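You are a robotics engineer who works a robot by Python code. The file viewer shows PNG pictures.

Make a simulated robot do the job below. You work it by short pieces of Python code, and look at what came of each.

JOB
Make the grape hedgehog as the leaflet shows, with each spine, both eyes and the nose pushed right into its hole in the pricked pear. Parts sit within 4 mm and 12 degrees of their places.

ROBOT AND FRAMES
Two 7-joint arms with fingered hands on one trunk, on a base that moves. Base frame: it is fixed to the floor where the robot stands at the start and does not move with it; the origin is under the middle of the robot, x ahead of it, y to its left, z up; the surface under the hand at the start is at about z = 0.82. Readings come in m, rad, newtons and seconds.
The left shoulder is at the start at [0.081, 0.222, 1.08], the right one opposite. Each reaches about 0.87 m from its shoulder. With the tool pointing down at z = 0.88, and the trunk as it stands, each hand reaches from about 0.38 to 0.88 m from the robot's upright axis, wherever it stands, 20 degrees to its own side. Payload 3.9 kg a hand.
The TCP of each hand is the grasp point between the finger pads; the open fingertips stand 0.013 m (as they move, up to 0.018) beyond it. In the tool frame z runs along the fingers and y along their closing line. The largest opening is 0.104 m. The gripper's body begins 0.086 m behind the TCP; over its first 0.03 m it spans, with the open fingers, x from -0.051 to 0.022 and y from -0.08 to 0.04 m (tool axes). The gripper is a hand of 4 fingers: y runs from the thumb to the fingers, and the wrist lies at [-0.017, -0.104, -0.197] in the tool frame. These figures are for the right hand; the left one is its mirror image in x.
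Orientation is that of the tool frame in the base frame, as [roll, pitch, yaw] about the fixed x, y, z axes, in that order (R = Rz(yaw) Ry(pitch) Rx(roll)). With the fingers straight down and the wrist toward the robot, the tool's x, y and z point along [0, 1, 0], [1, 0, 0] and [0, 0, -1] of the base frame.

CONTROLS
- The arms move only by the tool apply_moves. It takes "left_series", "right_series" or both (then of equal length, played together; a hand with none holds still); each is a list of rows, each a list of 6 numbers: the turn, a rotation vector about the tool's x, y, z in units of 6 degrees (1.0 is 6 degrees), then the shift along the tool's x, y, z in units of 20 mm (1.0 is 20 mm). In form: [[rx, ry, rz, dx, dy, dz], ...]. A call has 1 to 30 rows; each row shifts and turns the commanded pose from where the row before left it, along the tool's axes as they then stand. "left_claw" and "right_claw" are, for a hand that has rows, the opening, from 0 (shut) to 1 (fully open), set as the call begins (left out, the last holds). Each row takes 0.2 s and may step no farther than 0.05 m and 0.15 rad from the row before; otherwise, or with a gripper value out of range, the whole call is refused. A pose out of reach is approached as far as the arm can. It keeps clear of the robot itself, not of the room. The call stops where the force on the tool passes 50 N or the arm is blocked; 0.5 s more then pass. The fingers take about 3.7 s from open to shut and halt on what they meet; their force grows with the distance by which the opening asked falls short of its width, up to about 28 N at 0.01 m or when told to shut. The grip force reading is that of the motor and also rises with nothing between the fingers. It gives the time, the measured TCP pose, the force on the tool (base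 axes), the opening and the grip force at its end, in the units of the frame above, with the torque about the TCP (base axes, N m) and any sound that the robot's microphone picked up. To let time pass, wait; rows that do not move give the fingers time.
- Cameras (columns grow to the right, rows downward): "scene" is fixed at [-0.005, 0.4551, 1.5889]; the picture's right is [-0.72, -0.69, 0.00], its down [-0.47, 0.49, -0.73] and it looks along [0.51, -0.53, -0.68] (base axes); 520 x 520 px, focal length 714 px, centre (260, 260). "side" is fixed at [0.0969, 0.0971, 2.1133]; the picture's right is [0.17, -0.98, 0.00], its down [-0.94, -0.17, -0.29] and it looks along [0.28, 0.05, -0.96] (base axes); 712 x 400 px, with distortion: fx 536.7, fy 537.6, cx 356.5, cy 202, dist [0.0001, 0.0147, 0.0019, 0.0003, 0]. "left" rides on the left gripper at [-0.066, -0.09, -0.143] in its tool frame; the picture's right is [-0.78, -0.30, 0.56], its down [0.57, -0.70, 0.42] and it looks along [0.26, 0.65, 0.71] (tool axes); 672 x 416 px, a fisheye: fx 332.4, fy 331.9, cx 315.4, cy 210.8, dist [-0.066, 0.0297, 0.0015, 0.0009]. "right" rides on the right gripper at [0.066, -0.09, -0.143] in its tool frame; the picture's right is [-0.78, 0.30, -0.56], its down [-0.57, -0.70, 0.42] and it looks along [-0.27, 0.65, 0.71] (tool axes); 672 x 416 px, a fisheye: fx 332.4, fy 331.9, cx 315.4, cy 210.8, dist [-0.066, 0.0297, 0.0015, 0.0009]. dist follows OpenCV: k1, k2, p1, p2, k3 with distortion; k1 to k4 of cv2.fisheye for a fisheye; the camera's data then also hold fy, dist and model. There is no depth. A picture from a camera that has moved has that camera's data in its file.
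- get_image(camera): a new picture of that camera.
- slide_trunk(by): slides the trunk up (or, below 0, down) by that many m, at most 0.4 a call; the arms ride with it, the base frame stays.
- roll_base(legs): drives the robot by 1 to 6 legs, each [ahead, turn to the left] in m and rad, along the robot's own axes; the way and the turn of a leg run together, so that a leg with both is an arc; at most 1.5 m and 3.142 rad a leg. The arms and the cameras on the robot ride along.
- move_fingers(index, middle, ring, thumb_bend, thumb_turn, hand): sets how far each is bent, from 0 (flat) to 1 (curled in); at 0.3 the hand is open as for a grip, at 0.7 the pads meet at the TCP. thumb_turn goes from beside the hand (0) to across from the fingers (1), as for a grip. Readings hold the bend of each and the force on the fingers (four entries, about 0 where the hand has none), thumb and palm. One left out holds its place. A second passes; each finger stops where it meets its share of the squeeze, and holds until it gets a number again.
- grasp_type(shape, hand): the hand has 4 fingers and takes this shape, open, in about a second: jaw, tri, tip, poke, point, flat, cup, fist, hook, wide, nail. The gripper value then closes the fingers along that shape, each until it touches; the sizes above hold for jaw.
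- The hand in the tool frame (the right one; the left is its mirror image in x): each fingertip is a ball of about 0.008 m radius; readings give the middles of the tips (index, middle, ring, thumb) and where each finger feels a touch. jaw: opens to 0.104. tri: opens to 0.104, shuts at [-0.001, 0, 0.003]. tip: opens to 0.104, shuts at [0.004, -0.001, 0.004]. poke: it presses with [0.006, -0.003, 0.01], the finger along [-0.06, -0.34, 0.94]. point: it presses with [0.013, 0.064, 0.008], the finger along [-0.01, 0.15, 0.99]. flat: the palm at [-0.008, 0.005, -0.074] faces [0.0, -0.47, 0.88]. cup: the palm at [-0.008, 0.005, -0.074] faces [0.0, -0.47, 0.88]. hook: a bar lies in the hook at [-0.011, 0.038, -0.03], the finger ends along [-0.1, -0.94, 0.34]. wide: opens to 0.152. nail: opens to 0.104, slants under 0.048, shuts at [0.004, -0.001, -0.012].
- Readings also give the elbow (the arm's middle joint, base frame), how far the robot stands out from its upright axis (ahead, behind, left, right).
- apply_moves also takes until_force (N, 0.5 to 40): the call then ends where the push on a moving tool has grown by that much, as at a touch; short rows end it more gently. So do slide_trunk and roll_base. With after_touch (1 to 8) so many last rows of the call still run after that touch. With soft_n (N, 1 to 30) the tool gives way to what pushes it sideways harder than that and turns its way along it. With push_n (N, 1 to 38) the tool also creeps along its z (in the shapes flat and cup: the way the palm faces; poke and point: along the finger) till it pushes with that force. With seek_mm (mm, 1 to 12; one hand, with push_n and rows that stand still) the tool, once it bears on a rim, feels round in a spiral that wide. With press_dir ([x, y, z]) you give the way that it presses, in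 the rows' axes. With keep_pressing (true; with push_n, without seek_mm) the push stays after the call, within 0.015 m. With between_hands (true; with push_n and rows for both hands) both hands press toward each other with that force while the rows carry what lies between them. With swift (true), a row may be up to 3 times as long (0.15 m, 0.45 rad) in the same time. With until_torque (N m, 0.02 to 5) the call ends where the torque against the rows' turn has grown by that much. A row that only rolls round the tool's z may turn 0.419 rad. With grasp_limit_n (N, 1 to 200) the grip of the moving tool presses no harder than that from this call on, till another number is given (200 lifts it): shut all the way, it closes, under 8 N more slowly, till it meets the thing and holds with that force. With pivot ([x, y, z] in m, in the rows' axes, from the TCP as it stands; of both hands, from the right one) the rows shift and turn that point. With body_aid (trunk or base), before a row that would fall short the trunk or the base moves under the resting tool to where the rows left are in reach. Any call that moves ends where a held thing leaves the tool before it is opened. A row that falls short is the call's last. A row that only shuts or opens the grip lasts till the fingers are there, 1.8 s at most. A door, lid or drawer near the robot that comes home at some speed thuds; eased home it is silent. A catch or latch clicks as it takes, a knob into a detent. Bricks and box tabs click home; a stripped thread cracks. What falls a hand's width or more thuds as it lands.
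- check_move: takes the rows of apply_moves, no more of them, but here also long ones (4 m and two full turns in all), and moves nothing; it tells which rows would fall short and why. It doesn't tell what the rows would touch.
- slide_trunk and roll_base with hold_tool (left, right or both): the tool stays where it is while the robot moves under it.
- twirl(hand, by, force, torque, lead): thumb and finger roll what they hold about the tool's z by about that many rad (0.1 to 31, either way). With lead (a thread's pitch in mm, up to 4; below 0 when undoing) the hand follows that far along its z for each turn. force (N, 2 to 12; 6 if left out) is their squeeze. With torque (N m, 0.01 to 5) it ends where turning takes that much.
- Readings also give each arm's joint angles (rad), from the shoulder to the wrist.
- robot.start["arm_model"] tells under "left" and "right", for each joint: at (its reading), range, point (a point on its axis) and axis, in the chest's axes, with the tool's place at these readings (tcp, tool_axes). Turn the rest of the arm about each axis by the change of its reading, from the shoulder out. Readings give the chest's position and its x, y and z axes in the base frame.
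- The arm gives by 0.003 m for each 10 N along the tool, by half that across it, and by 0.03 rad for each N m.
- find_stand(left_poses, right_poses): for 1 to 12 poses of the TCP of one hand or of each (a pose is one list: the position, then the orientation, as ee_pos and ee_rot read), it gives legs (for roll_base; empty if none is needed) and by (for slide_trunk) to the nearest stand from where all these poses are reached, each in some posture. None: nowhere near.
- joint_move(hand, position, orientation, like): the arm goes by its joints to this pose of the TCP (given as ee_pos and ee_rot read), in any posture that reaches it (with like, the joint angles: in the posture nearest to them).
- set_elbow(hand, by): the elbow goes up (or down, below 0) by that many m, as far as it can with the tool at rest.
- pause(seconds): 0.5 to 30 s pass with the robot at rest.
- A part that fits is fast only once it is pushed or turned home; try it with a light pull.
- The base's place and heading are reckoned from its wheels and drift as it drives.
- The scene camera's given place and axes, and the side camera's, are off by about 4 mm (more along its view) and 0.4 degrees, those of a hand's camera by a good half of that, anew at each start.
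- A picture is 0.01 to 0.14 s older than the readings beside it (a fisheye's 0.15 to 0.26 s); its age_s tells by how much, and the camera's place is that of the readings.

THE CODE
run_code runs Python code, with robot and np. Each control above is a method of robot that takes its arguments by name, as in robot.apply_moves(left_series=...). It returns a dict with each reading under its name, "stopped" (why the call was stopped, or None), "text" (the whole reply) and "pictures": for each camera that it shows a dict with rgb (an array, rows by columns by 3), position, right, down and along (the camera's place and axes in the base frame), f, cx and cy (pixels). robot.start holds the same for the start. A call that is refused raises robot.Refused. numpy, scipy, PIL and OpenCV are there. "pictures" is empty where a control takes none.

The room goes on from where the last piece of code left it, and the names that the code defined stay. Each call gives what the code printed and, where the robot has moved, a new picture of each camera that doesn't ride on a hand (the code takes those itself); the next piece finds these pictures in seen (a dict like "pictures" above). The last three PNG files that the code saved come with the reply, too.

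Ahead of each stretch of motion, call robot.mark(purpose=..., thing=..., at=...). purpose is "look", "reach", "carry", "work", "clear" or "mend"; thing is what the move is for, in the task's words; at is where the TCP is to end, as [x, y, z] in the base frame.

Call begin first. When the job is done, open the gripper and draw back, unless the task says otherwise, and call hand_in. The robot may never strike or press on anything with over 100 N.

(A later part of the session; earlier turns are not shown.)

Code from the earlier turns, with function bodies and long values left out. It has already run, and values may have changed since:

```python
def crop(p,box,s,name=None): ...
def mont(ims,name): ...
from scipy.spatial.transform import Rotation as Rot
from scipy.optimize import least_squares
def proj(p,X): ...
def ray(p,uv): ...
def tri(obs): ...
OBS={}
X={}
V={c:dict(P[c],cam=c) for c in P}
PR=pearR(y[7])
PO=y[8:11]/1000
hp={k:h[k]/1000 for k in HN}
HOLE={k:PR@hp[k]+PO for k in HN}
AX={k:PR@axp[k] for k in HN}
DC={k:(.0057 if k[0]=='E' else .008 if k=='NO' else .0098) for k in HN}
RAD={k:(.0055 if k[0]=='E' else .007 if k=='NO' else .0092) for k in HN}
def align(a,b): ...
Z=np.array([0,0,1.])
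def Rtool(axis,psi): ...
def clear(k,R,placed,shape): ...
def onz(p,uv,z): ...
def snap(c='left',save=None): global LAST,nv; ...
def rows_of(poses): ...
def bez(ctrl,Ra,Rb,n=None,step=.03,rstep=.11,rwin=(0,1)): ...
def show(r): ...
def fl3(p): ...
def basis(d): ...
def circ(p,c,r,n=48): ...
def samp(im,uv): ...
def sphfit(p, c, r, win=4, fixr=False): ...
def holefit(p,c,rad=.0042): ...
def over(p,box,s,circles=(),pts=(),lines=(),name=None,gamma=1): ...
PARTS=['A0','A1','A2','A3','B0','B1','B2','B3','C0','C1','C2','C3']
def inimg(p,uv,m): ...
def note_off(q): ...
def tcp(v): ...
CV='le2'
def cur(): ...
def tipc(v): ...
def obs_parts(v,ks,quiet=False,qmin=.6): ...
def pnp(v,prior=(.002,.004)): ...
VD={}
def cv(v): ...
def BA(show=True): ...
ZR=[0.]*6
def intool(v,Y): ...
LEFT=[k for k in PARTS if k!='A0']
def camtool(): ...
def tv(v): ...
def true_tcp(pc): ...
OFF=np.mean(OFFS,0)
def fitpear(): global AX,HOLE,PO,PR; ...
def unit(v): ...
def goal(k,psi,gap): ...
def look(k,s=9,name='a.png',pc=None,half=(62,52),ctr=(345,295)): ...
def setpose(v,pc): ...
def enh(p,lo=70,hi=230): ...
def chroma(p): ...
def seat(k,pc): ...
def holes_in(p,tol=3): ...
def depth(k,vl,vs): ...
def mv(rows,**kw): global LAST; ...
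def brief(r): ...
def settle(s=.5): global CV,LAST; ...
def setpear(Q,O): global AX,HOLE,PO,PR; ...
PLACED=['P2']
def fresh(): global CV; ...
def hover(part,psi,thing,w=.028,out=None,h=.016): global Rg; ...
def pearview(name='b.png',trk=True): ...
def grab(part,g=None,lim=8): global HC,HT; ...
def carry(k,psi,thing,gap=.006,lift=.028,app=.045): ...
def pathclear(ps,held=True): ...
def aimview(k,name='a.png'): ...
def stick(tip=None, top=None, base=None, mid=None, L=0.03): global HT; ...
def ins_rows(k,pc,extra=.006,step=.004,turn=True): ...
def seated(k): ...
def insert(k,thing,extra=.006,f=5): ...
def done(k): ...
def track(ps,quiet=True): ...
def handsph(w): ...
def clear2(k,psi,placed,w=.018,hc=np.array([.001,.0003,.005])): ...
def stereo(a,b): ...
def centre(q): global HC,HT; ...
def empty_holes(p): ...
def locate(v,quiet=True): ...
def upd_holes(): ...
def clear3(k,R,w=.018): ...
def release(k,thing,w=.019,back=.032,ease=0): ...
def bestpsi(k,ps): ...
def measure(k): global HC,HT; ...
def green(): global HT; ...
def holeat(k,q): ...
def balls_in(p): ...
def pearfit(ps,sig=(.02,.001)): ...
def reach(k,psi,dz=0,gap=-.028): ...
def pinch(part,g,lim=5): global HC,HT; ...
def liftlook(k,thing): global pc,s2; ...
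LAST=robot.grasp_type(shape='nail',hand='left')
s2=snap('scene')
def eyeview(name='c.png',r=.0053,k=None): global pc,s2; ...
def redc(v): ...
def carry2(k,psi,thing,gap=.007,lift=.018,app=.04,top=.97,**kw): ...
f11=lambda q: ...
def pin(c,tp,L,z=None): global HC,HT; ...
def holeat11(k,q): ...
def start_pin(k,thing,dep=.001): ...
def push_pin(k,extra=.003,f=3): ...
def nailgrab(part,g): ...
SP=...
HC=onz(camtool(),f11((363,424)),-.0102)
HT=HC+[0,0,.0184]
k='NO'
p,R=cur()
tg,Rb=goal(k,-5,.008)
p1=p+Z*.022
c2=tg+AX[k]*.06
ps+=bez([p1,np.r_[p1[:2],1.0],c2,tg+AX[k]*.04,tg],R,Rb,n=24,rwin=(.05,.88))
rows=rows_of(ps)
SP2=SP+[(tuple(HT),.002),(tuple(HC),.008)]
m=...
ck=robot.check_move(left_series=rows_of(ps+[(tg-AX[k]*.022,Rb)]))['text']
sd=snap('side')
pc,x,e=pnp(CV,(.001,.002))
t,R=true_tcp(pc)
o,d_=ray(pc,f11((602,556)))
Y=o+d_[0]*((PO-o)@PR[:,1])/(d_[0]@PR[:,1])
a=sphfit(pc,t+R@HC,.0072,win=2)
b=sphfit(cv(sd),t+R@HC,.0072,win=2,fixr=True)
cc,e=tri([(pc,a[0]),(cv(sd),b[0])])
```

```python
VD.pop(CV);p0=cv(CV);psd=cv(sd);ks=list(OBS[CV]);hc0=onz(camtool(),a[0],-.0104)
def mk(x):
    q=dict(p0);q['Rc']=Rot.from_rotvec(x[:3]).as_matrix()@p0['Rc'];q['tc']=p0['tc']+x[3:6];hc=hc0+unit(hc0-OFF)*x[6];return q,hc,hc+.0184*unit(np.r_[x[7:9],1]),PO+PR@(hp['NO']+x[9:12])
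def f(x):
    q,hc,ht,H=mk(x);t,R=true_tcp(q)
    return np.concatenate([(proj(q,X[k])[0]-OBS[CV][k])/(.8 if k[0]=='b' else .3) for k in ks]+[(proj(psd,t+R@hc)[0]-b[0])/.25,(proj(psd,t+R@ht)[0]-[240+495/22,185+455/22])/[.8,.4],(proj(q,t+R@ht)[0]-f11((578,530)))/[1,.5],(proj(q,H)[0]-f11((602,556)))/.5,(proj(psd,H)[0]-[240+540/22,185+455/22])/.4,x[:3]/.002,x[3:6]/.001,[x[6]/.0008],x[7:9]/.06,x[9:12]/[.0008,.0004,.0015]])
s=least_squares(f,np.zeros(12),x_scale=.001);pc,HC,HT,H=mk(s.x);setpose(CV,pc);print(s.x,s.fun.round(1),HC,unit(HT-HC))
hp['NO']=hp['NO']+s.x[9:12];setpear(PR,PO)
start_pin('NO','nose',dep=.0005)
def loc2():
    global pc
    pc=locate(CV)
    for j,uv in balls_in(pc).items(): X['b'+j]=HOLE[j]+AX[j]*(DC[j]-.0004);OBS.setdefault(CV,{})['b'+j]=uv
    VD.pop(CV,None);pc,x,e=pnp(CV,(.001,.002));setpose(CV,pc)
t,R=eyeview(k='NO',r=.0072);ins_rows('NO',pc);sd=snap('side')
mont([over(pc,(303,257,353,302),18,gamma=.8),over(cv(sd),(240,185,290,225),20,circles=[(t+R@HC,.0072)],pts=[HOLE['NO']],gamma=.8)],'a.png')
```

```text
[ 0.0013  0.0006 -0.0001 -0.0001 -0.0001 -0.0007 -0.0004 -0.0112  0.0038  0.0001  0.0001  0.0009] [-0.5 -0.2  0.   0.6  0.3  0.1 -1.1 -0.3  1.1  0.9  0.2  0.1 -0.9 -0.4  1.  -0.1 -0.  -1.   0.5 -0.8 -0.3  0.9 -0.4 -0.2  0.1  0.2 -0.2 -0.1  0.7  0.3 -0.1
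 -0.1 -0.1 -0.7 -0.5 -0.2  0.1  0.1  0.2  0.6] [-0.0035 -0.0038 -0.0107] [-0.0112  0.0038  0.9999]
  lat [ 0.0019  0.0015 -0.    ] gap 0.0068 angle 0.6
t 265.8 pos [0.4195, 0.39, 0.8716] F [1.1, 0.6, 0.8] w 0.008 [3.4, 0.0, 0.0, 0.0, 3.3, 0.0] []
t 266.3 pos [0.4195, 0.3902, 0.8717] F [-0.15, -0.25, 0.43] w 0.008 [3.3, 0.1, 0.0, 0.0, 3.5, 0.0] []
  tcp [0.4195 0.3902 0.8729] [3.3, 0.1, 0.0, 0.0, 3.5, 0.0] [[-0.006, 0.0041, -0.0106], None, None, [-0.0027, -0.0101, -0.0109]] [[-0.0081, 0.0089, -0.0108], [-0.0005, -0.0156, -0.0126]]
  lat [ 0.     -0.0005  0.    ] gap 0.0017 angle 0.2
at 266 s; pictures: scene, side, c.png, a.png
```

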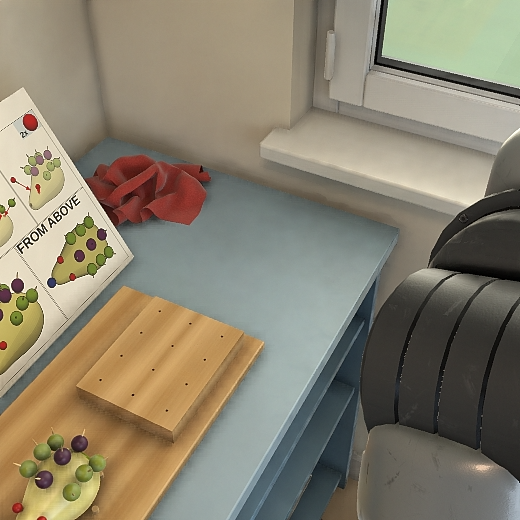

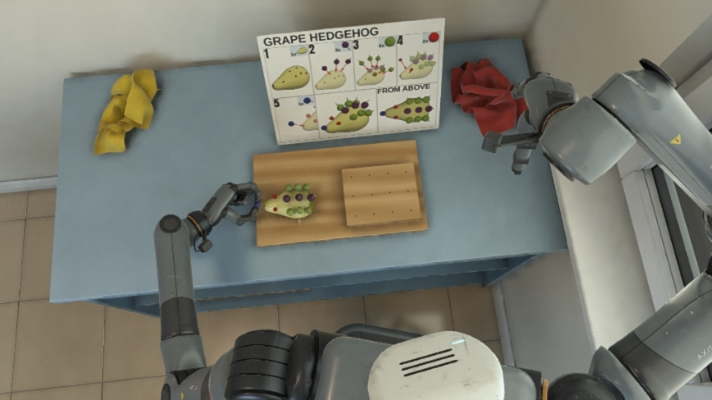

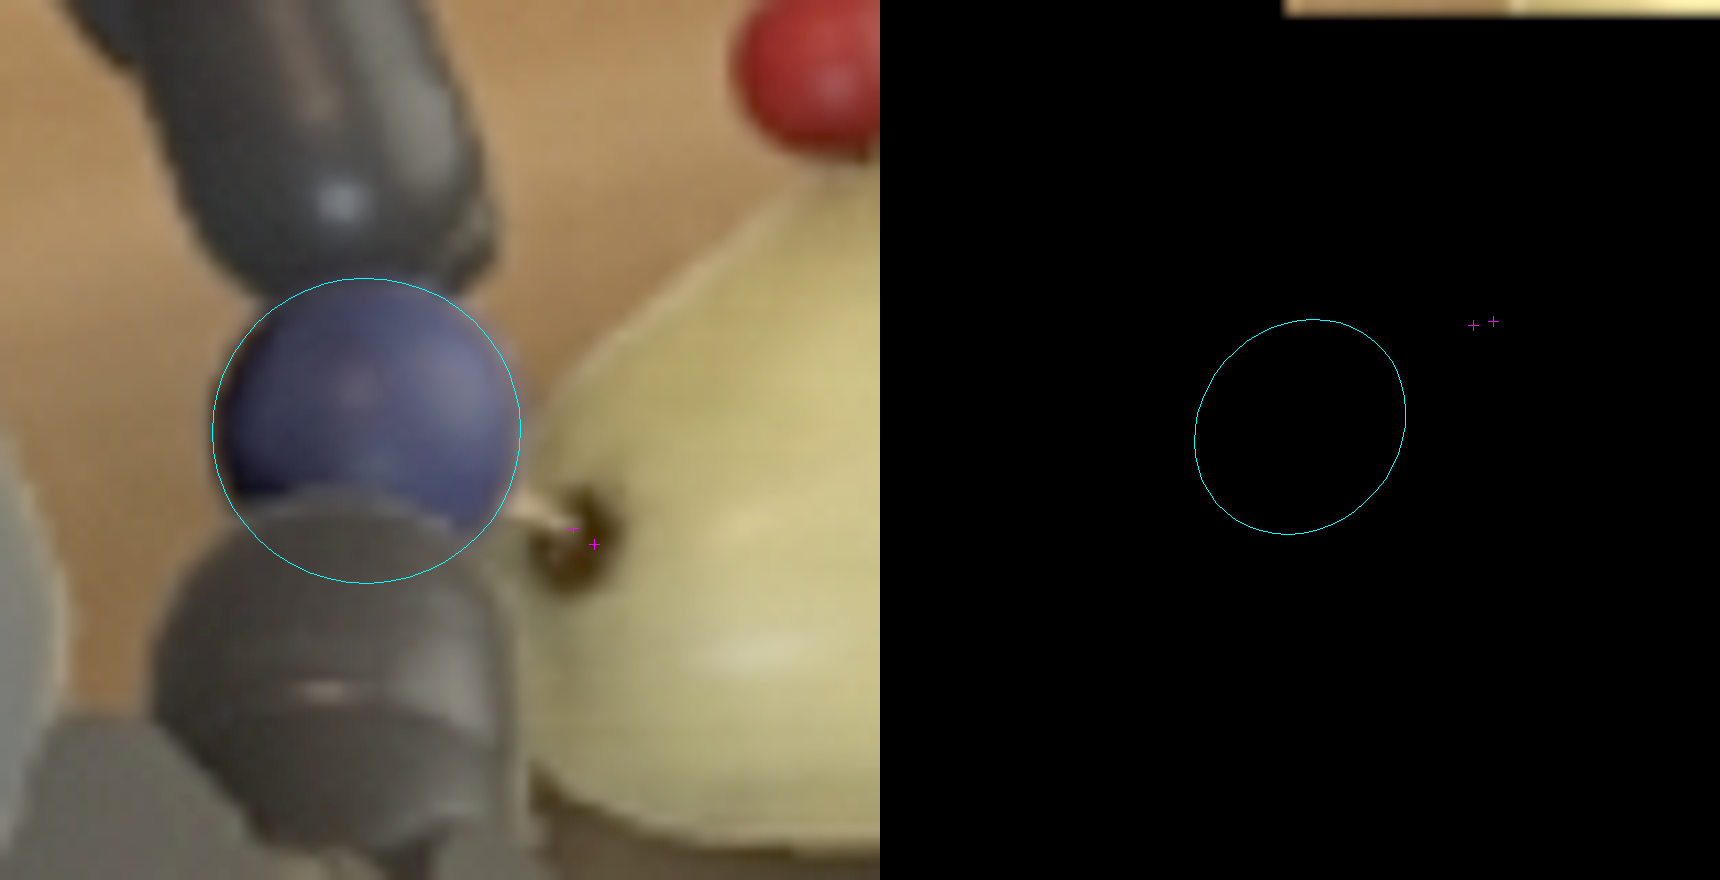

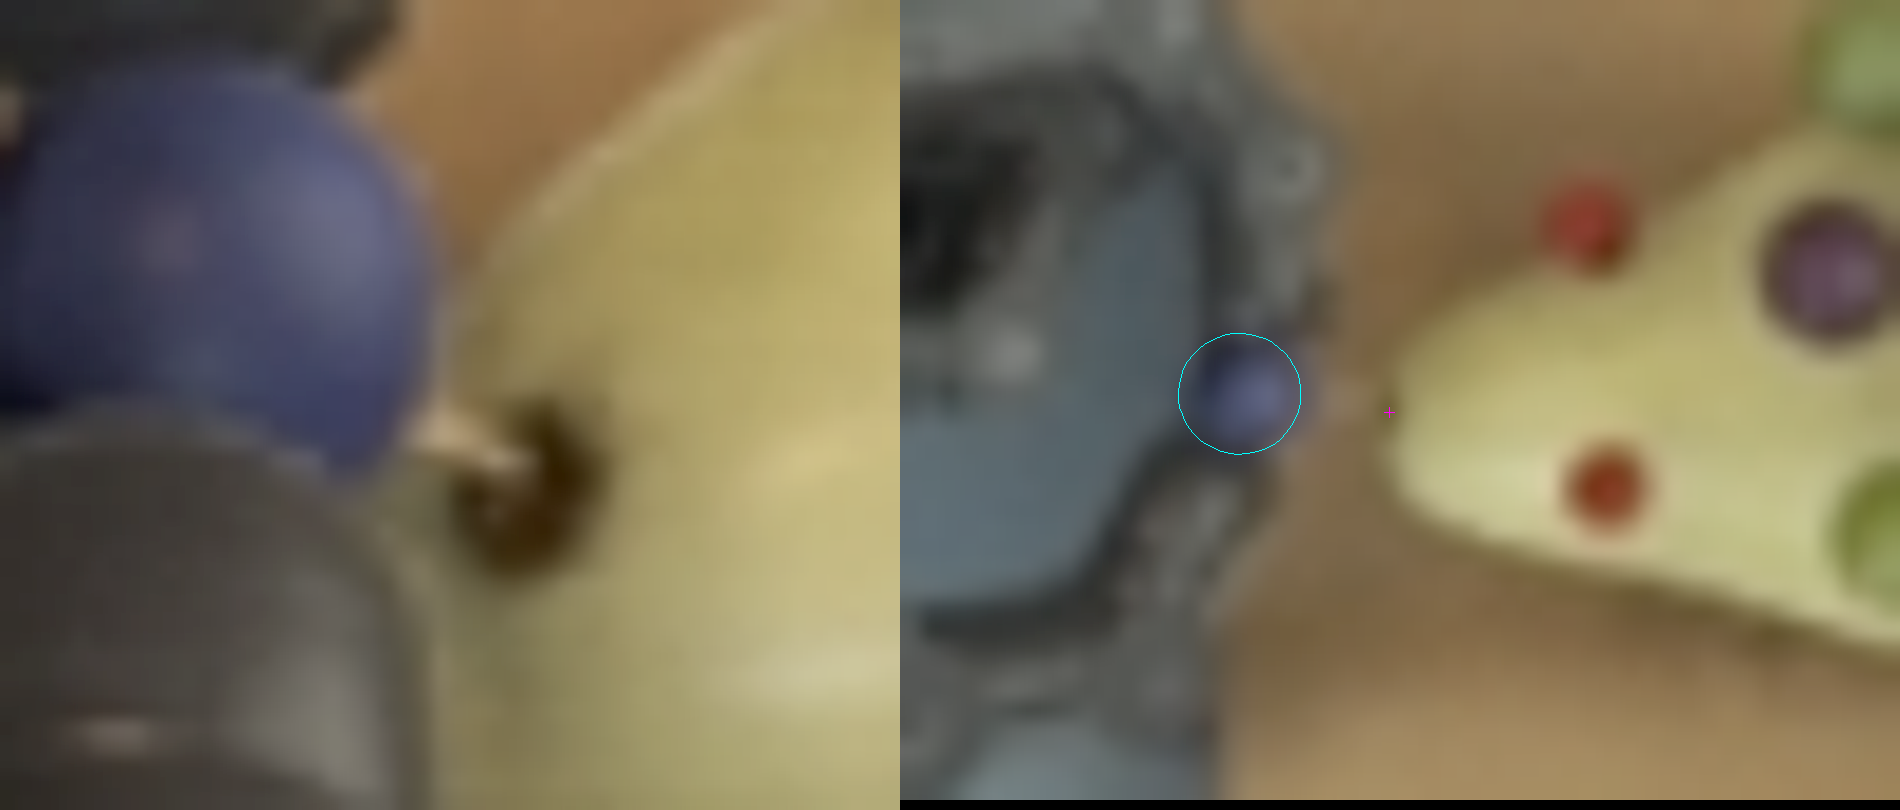

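```python
loc2();holeat11('NO',(577,542));rows=ins_rows('NO',pc,extra=.0035,step=.003,turn=False)
mv(rows,until_force=3);brief(settle());t,R=eyeview(k='NO',r=.0072);loc2();t,R=true_tcp(pc);e=t+R@HC-HOLE['NO'];print('depth',e@AX['NO'],R.T@e,R.T@LAST['left_mean force']);sd=snap('side')
mont([crop(V[CV],(270,170,490,340),5),over(cv(sd),(240,185,290,225),18,gamma=.8)],'a.png')
```

```text
hole shift [ 0.0002 -0.0004  0.0004]
  lat [-0.0004 -0.0014 -0.    ] gap -0.001 angle 0.2
t 268.1 pos [0.4195, 0.3791, 0.8632] F [1.1, 0.6, 0.6] w 0.0081 [3.8, 0.0, 0.0, 0.1, 3.7, 0.0] []
t 268.6 pos [0.4194, 0.3788, 0.8632] F [-0.08, 0.56, 0.68] w 0.008 [3.7, 0.0, 0.0, 0.0, 3.6, 0.0] []
  tcp [0.4204 0.3803 0.8641] [3.7, 0.0, 0.0, 0.0, 3.6, 0.0] [[-0.0054, 0.0048, -0.011], None, None, [-0.0019, -0.0094, -0.0111]] [[-0.0081, 0.0089, -0.0108], [-0.0005, -0.0156, -0.0126]]
depth 0.005718498036042152 [-0.     -0.0002 -0.0057] [-0.141   0.1449 -0.8611]
at 269 s; pictures: scene, side, c.png, a.png
```

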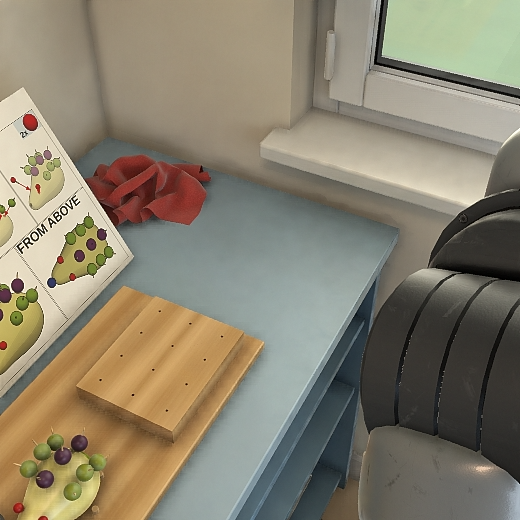

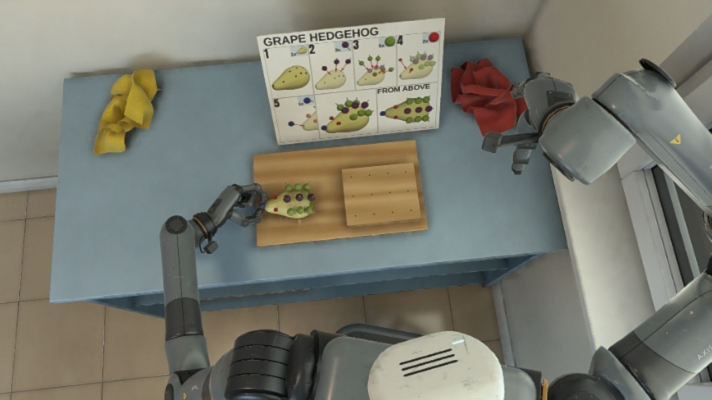

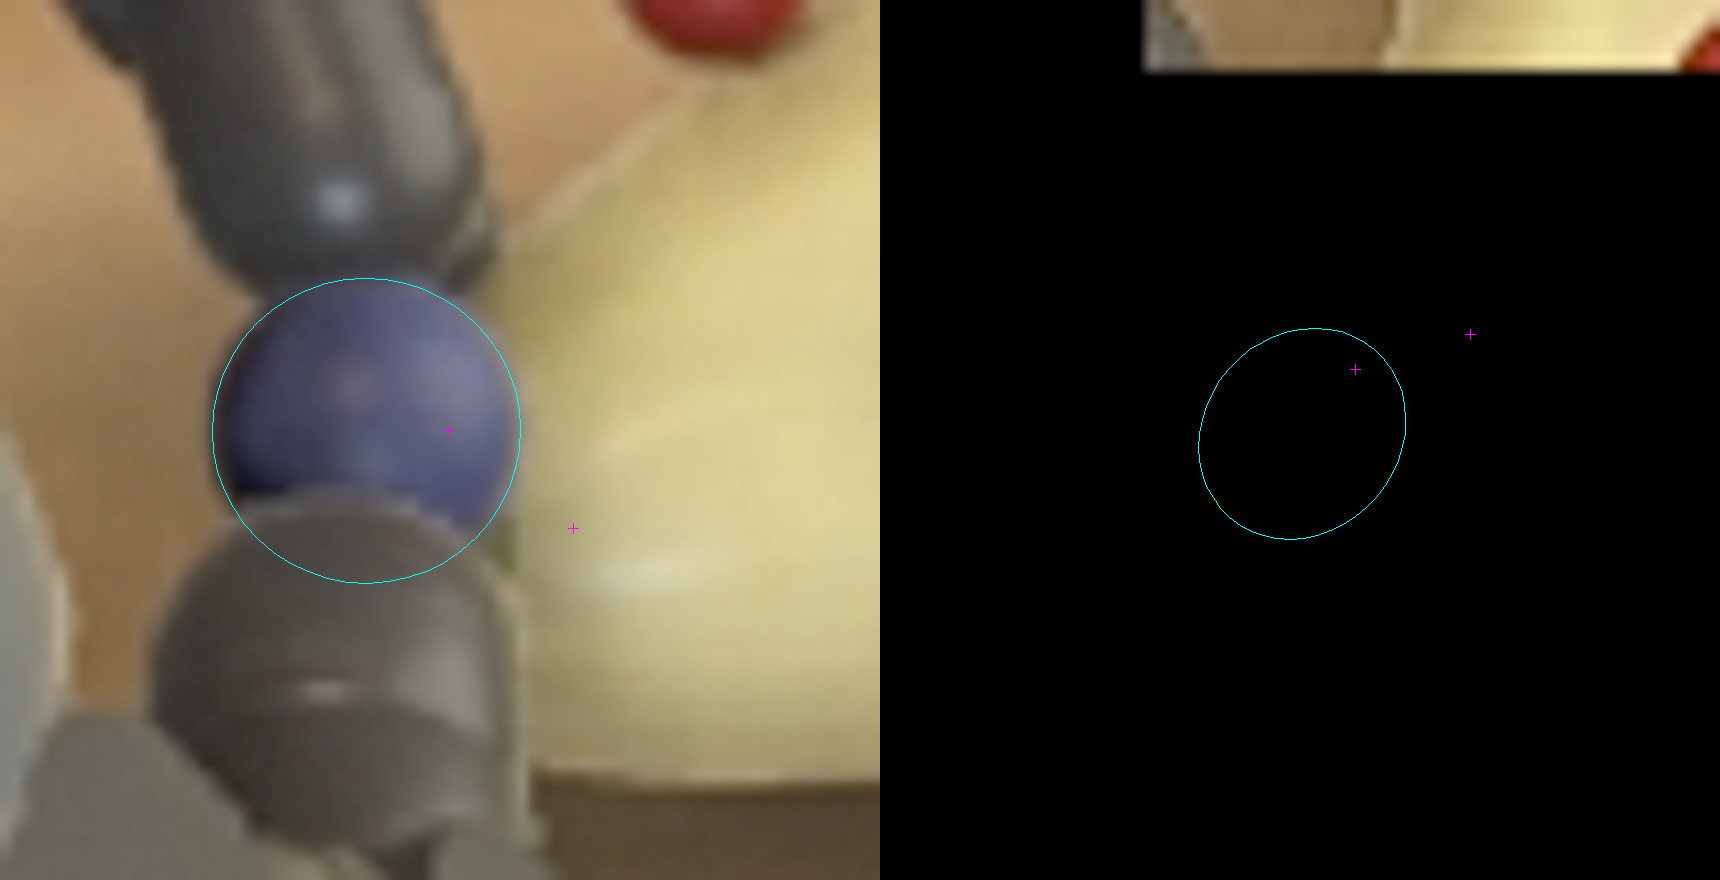

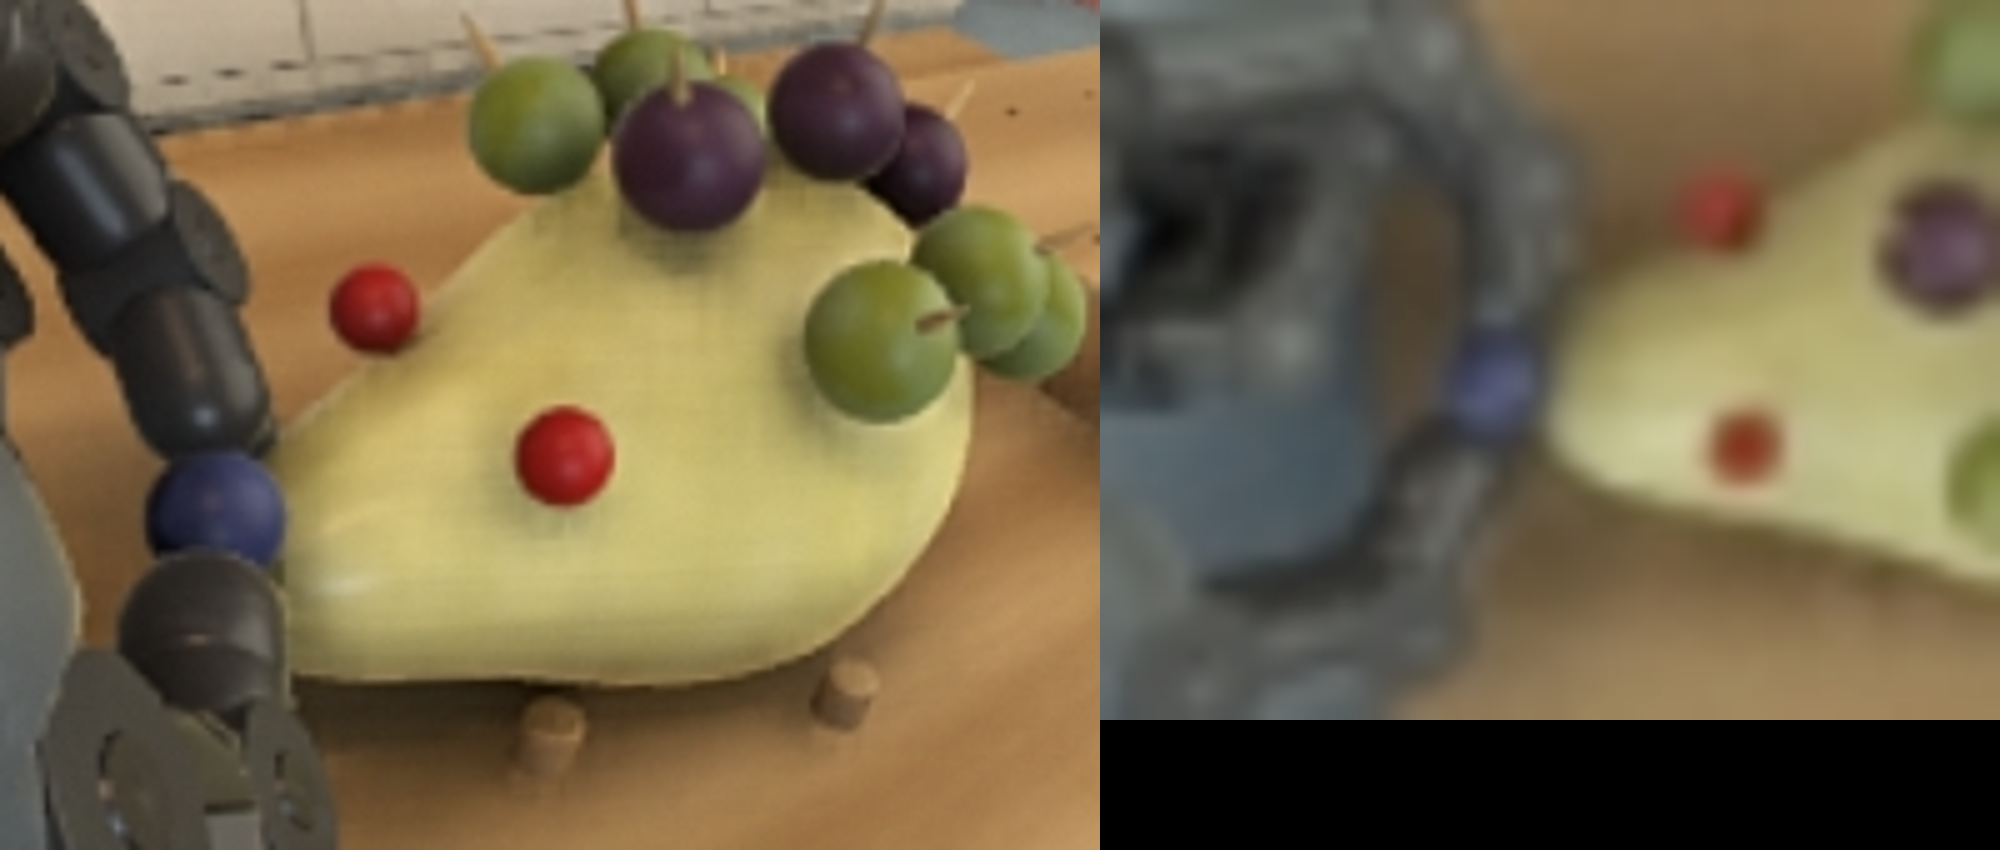

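```python
print(LAST['text'])
print(HOLE['NO'],AX['NO'],DC['NO'] if isinstance(DC,dict) else DC,HC,HT)
p,R=cur(); print(p,R)
crop(V[CV],(0,0,672,416),2,'c.png')
pearview()
```

```text
time_s: 268.6
left_ee_pos: [0.4194, 0.3788, 0.8632]
left_ee_rot: [2.71, 0.819, 1.298]
left_force: [0.7, 0.4, 0.4]
left_mean force: [-0.08, 0.56, 0.68]
left_wrist_torque: [-0.01, 0.02, -0.02]
left_grip_width: 0.008
left_finger_force: 3.7
left_shape: nail
left_bend: [0.75, 0.99, 1.0, 0.5, 1.0]
left_finger forces: [3.7, 0.0, 0.0, 0.0, 3.6, 0.0]
left_fingertips: [[-0.0081, 0.0089, -0.0108], [0.011, -0.0028, -0.0552], [0.0301, -0.0048, -0.0623], [-0.0005, -0.0156, -0.0126]]
left_touch: [[-0.0054, 0.0048, -0.011], -, -, [-0.0019, -0.0094, -0.0111]]
left_joint angles: [-0.361, 0.538, 0.339, 1.59, 1.895, -1.021, -0.651]
left_elbow: [-0.008, 0.3791, 1.0728]
right_ee_pos: [0.4634, -0.0843, 1.3858]
right_ee_rot: [-3.14, 0.0, 1.571]
right_force: [-0.3, 0.8, -0.8]
right_mean force: [0.15, -0.35, -0.18]
right_wrist_torque: [-0.01, -0.02, 0.01]
right_grip_width: 0.1038
right_finger_force: 0.0
right_shape: jaw
right_bend: [0.3, 0.3, 0.3, 0.3, 0.98]
right_finger forces: [0.0, 0.0, 0.1, 0.0, 0.0, 0.0]
right_fingertips: [[0.0121, 0.0592, 0.0027], [-0.011, 0.0597, 0.0036], [-0.0344, 0.0597, -0.0006], [0.0, -0.0602, 0.0006]]
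right_joint angles: [1.621, 1.117, -0.689, 1.843, -1.716, 1.873, -2.128]
right_elbow: [0.2982, -0.3949, 1.4207]
trunk travel left (down, up): [-0.76, 0.18]
robot x, y, heading: [0.0019, 0.003, 0.001]
stands out: [0.54, 0.235, 0.589, 0.472]
chest position: [-0.0002, -0.0002, 1.3078]
chest axes: [[1.0, 0.0001, 0.0], [-0.0001, 1.0, -0.0001], [0.0, 0.0001, 1.0]]
[0.4171 0.3801 0.869 ] [-0.2233  0.7582  0.6126] 0.008 [-0.0035 -0.0038 -0.0107] [-0.0037 -0.0037  0.0077]
[0.4208 0.3803 0.8646] [[ 0.1867  0.9563  0.2251]
 [ 0.6568  0.0489 -0.7525]
 [-0.7306  0.2883 -0.6189]]
  pear [ 0.0001 -0.      0.0163  0.0012  0.0006  0.    ] [[], [], [], ['P2', 'P1', 'P3', 'F2', 'F3', 'F1', 'N2', 'N3', 'N1', 'EF'], ['P2', 'P1', 'P3', 'EF'], ['P2', 'P1', 'P3', 'F1', 'N3', 'N1', 'EF', 'EN']]
at 269 s; pictures: c.png, b.png
```

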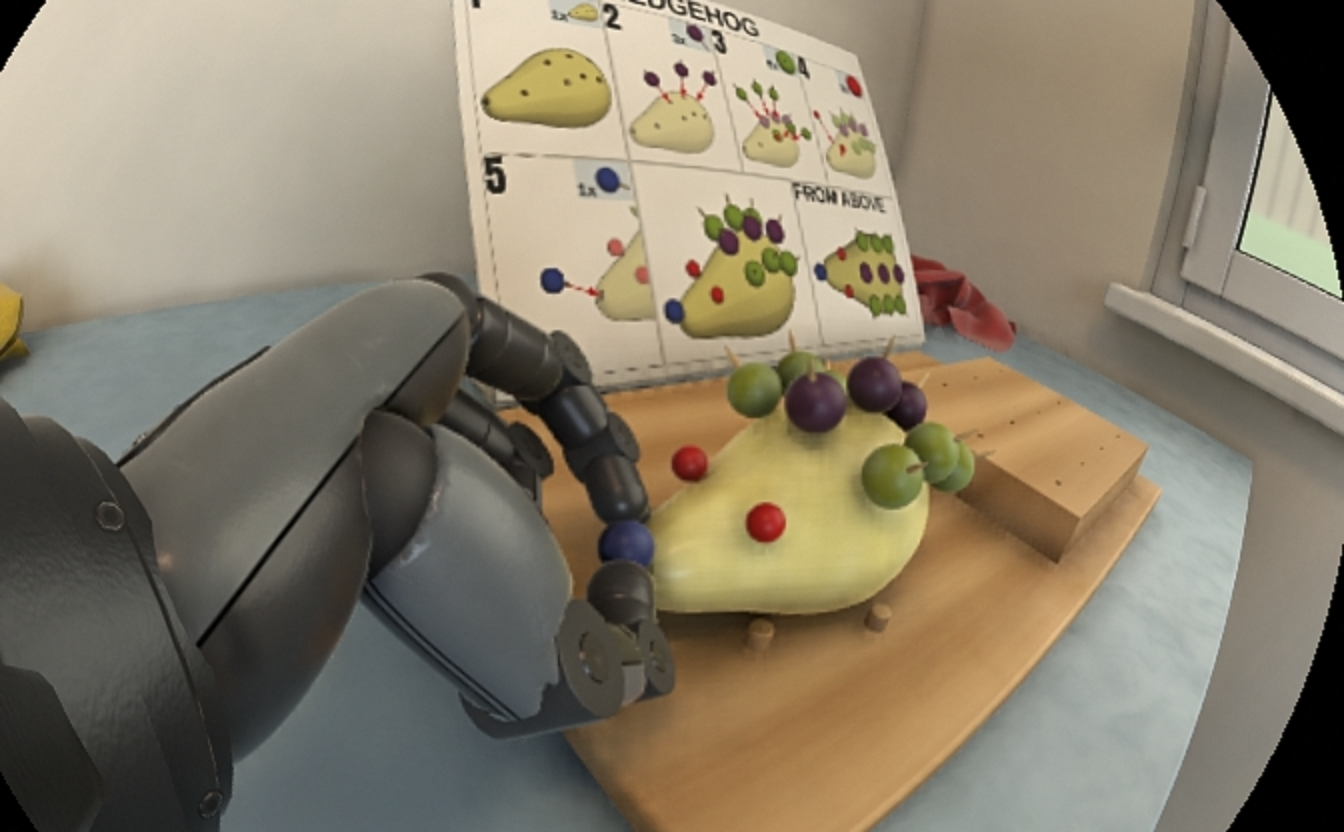

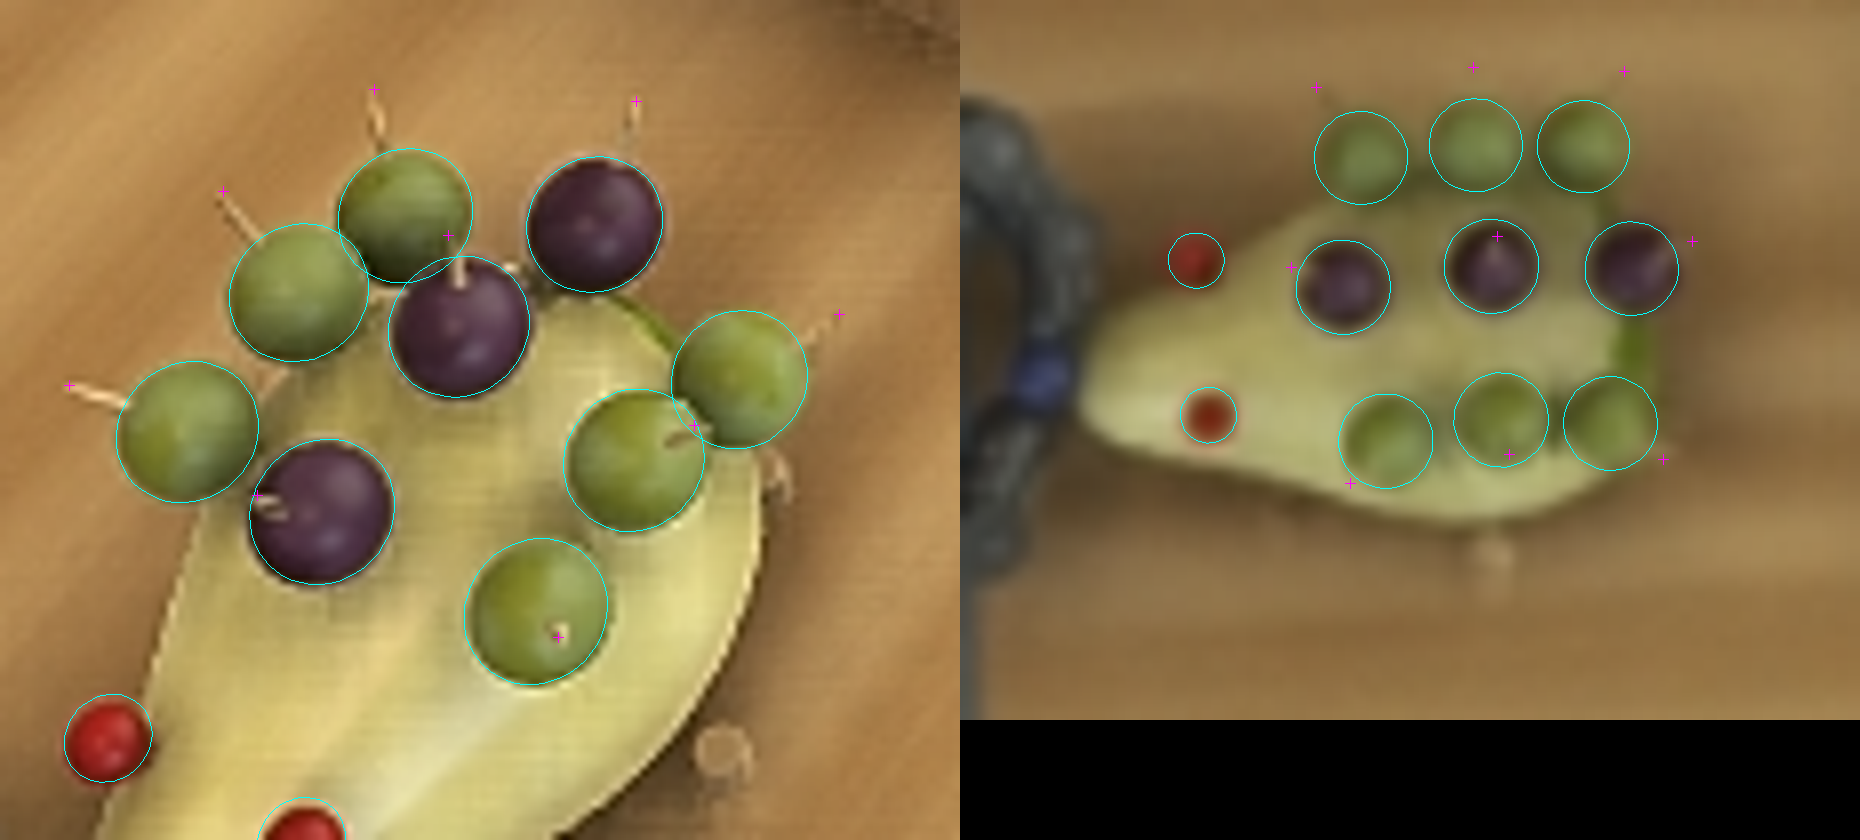

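```python
p,R=cur();d=-R.T@AX['NO']
robot.mark(purpose='work',thing='nose',at=fl3(p-AX['NO']*.002))
r=mv([[0,0,0]+list(d*.001/.02)]*2+[ZR,ZR,ZR])
print(r['left_mean force'],np.dot(r['left_mean force'],AX['NO']),r['left_finger forces'],r['left_touch'])
settle()
crop(V[CV],(0,0,672,416),2,'c.png')
pearview()
```

```text
t 269.7 pos [0.4203, 0.3784, 0.8622] F [-0.21, 1.48, 1.73] w 0.008 [4.3, 0.0, 0.1, 0.0, 3.8, 0.0] []
[-0.21, 1.48, 1.73] 2.2266434790431724 [4.3, 0.0, 0.1, 0.0, 3.8, 0.0] [[-0.0055, 0.0036, -0.0108], None, None, [-0.0018, -0.0095, -0.0107]]
  pear [-0.0002 -0.0002  0.0263  0.0018 -0.0008 -0.0005] [[], [], [], ['P2', 'P1', 'P3', 'F2', 'F3', 'F1', 'N2', 'N3', 'N1', 'EF'], ['P2', 'P1', 'P3', 'EF'], ['P2', 'P1', 'F1', 'N3', 'N1', 'EF', 'EN']]
at 271 s; pictures: scene, side, c.png, b.png
```

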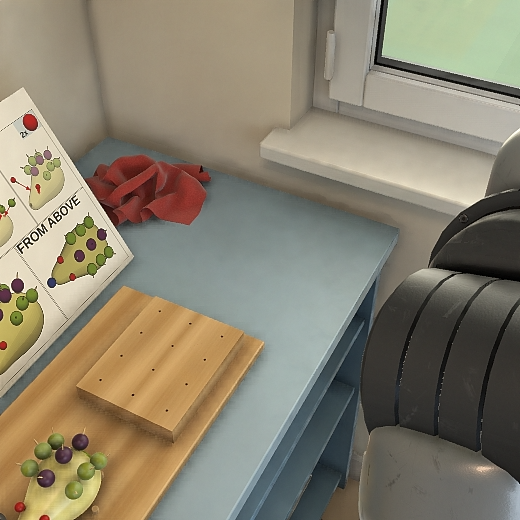

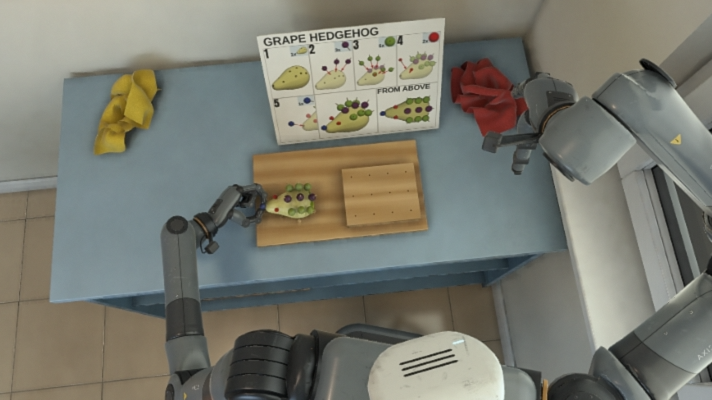

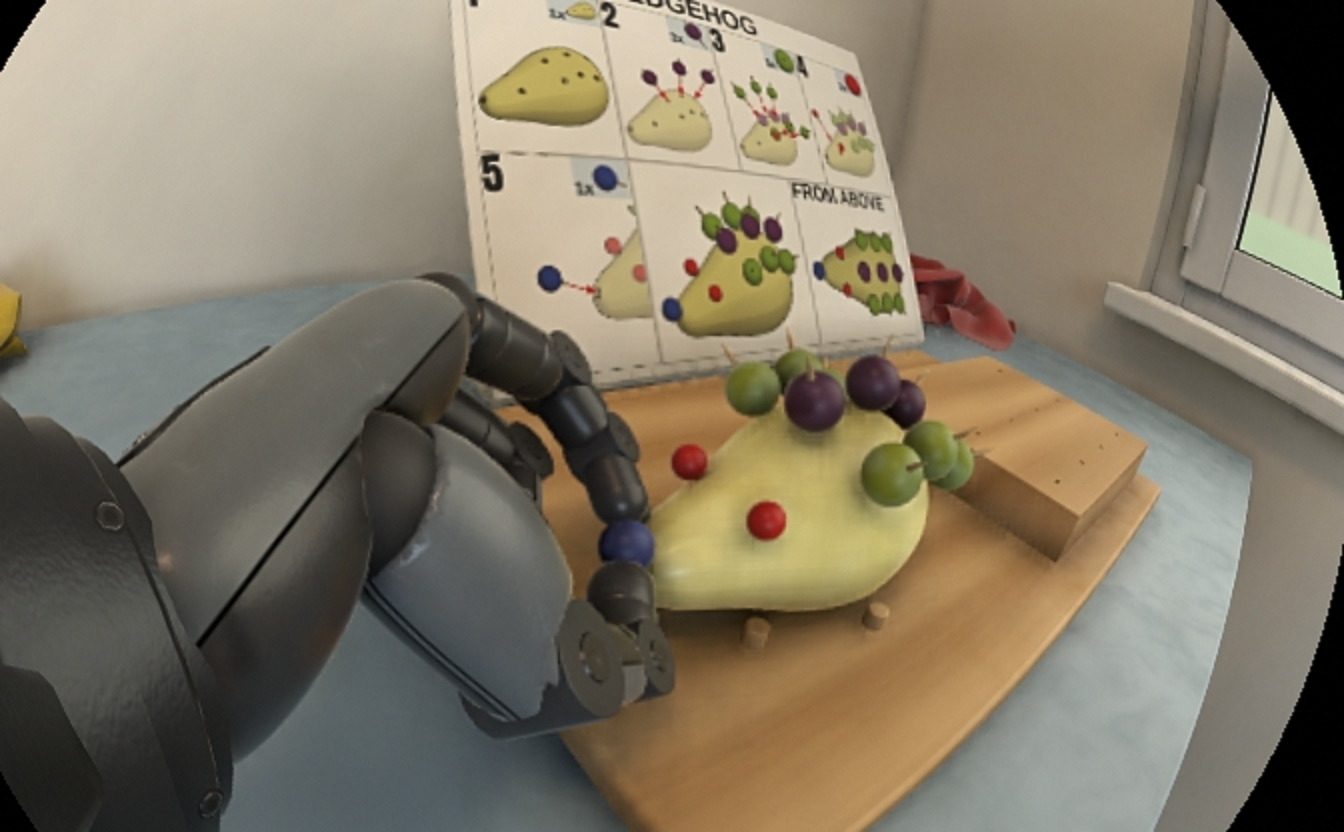

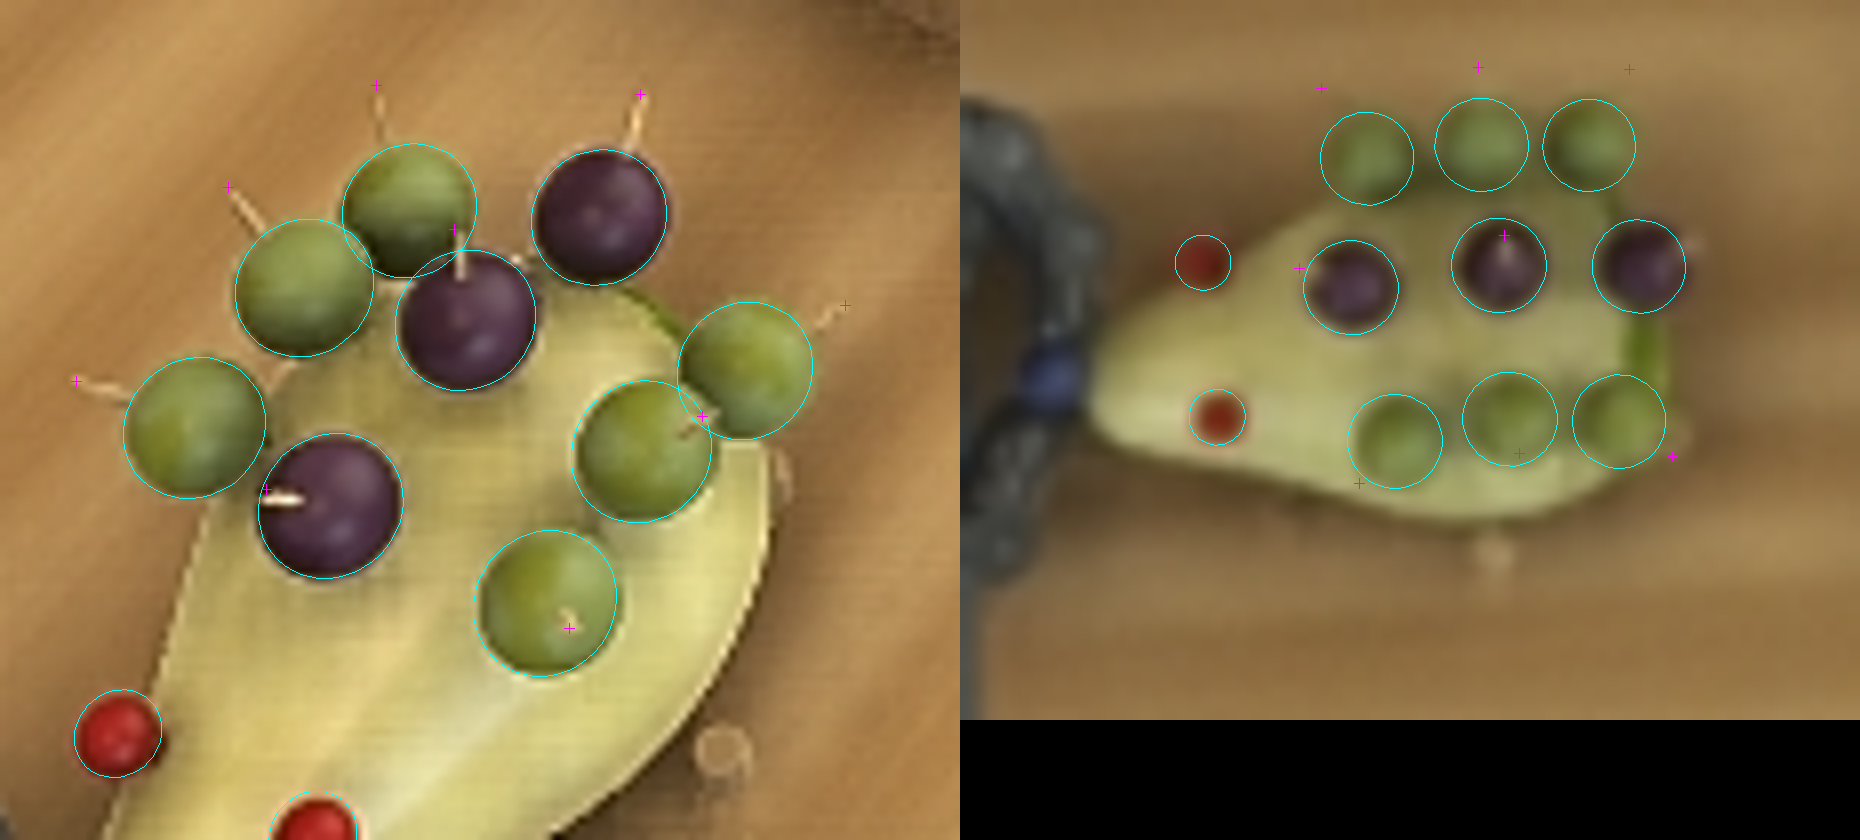

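```python
done('NO'); release('NO','nose',w=.026,back=.035)
crop(V[CV],(0,0,672,416),2,'c.png')
pearview()
print(LAST['left_ee_pos'],LAST['left_finger forces'])
```

```text
t 271.7 pos [0.4176, 0.3798, 0.8619] F [-0.08, 0.66, 0.49] w 0.0256 [0.0, 0.1, 0.1, 0.0, 0.1, 0.0] []
t 272.8 pos [0.4107, 0.4059, 0.884] F [0.6, -0.6, 0.5] w 0.0264 [0.1, 0.1, 0.0, 0.0, 0.0, 0.0] []
  pear [-0.     -0.      0.0353  0.0021 -0.0008  0.    ] [[], [], [], ['P2', 'P1', 'P3', 'F2', 'F3', 'F1', 'N2', 'N3', 'N1', 'EF'], ['P2', 'P1', 'P3', 'EF', 'NO'], ['P2', 'P1', 'F1', 'N3', 'N1', 'EF', 'EN', 'NO']]
[0.4107, 0.4059, 0.884] [0.1, 0.1, 0.0, 0.0, 0.0, 0.0]
at 273 s; pictures: scene, side, c.png, b.png
```

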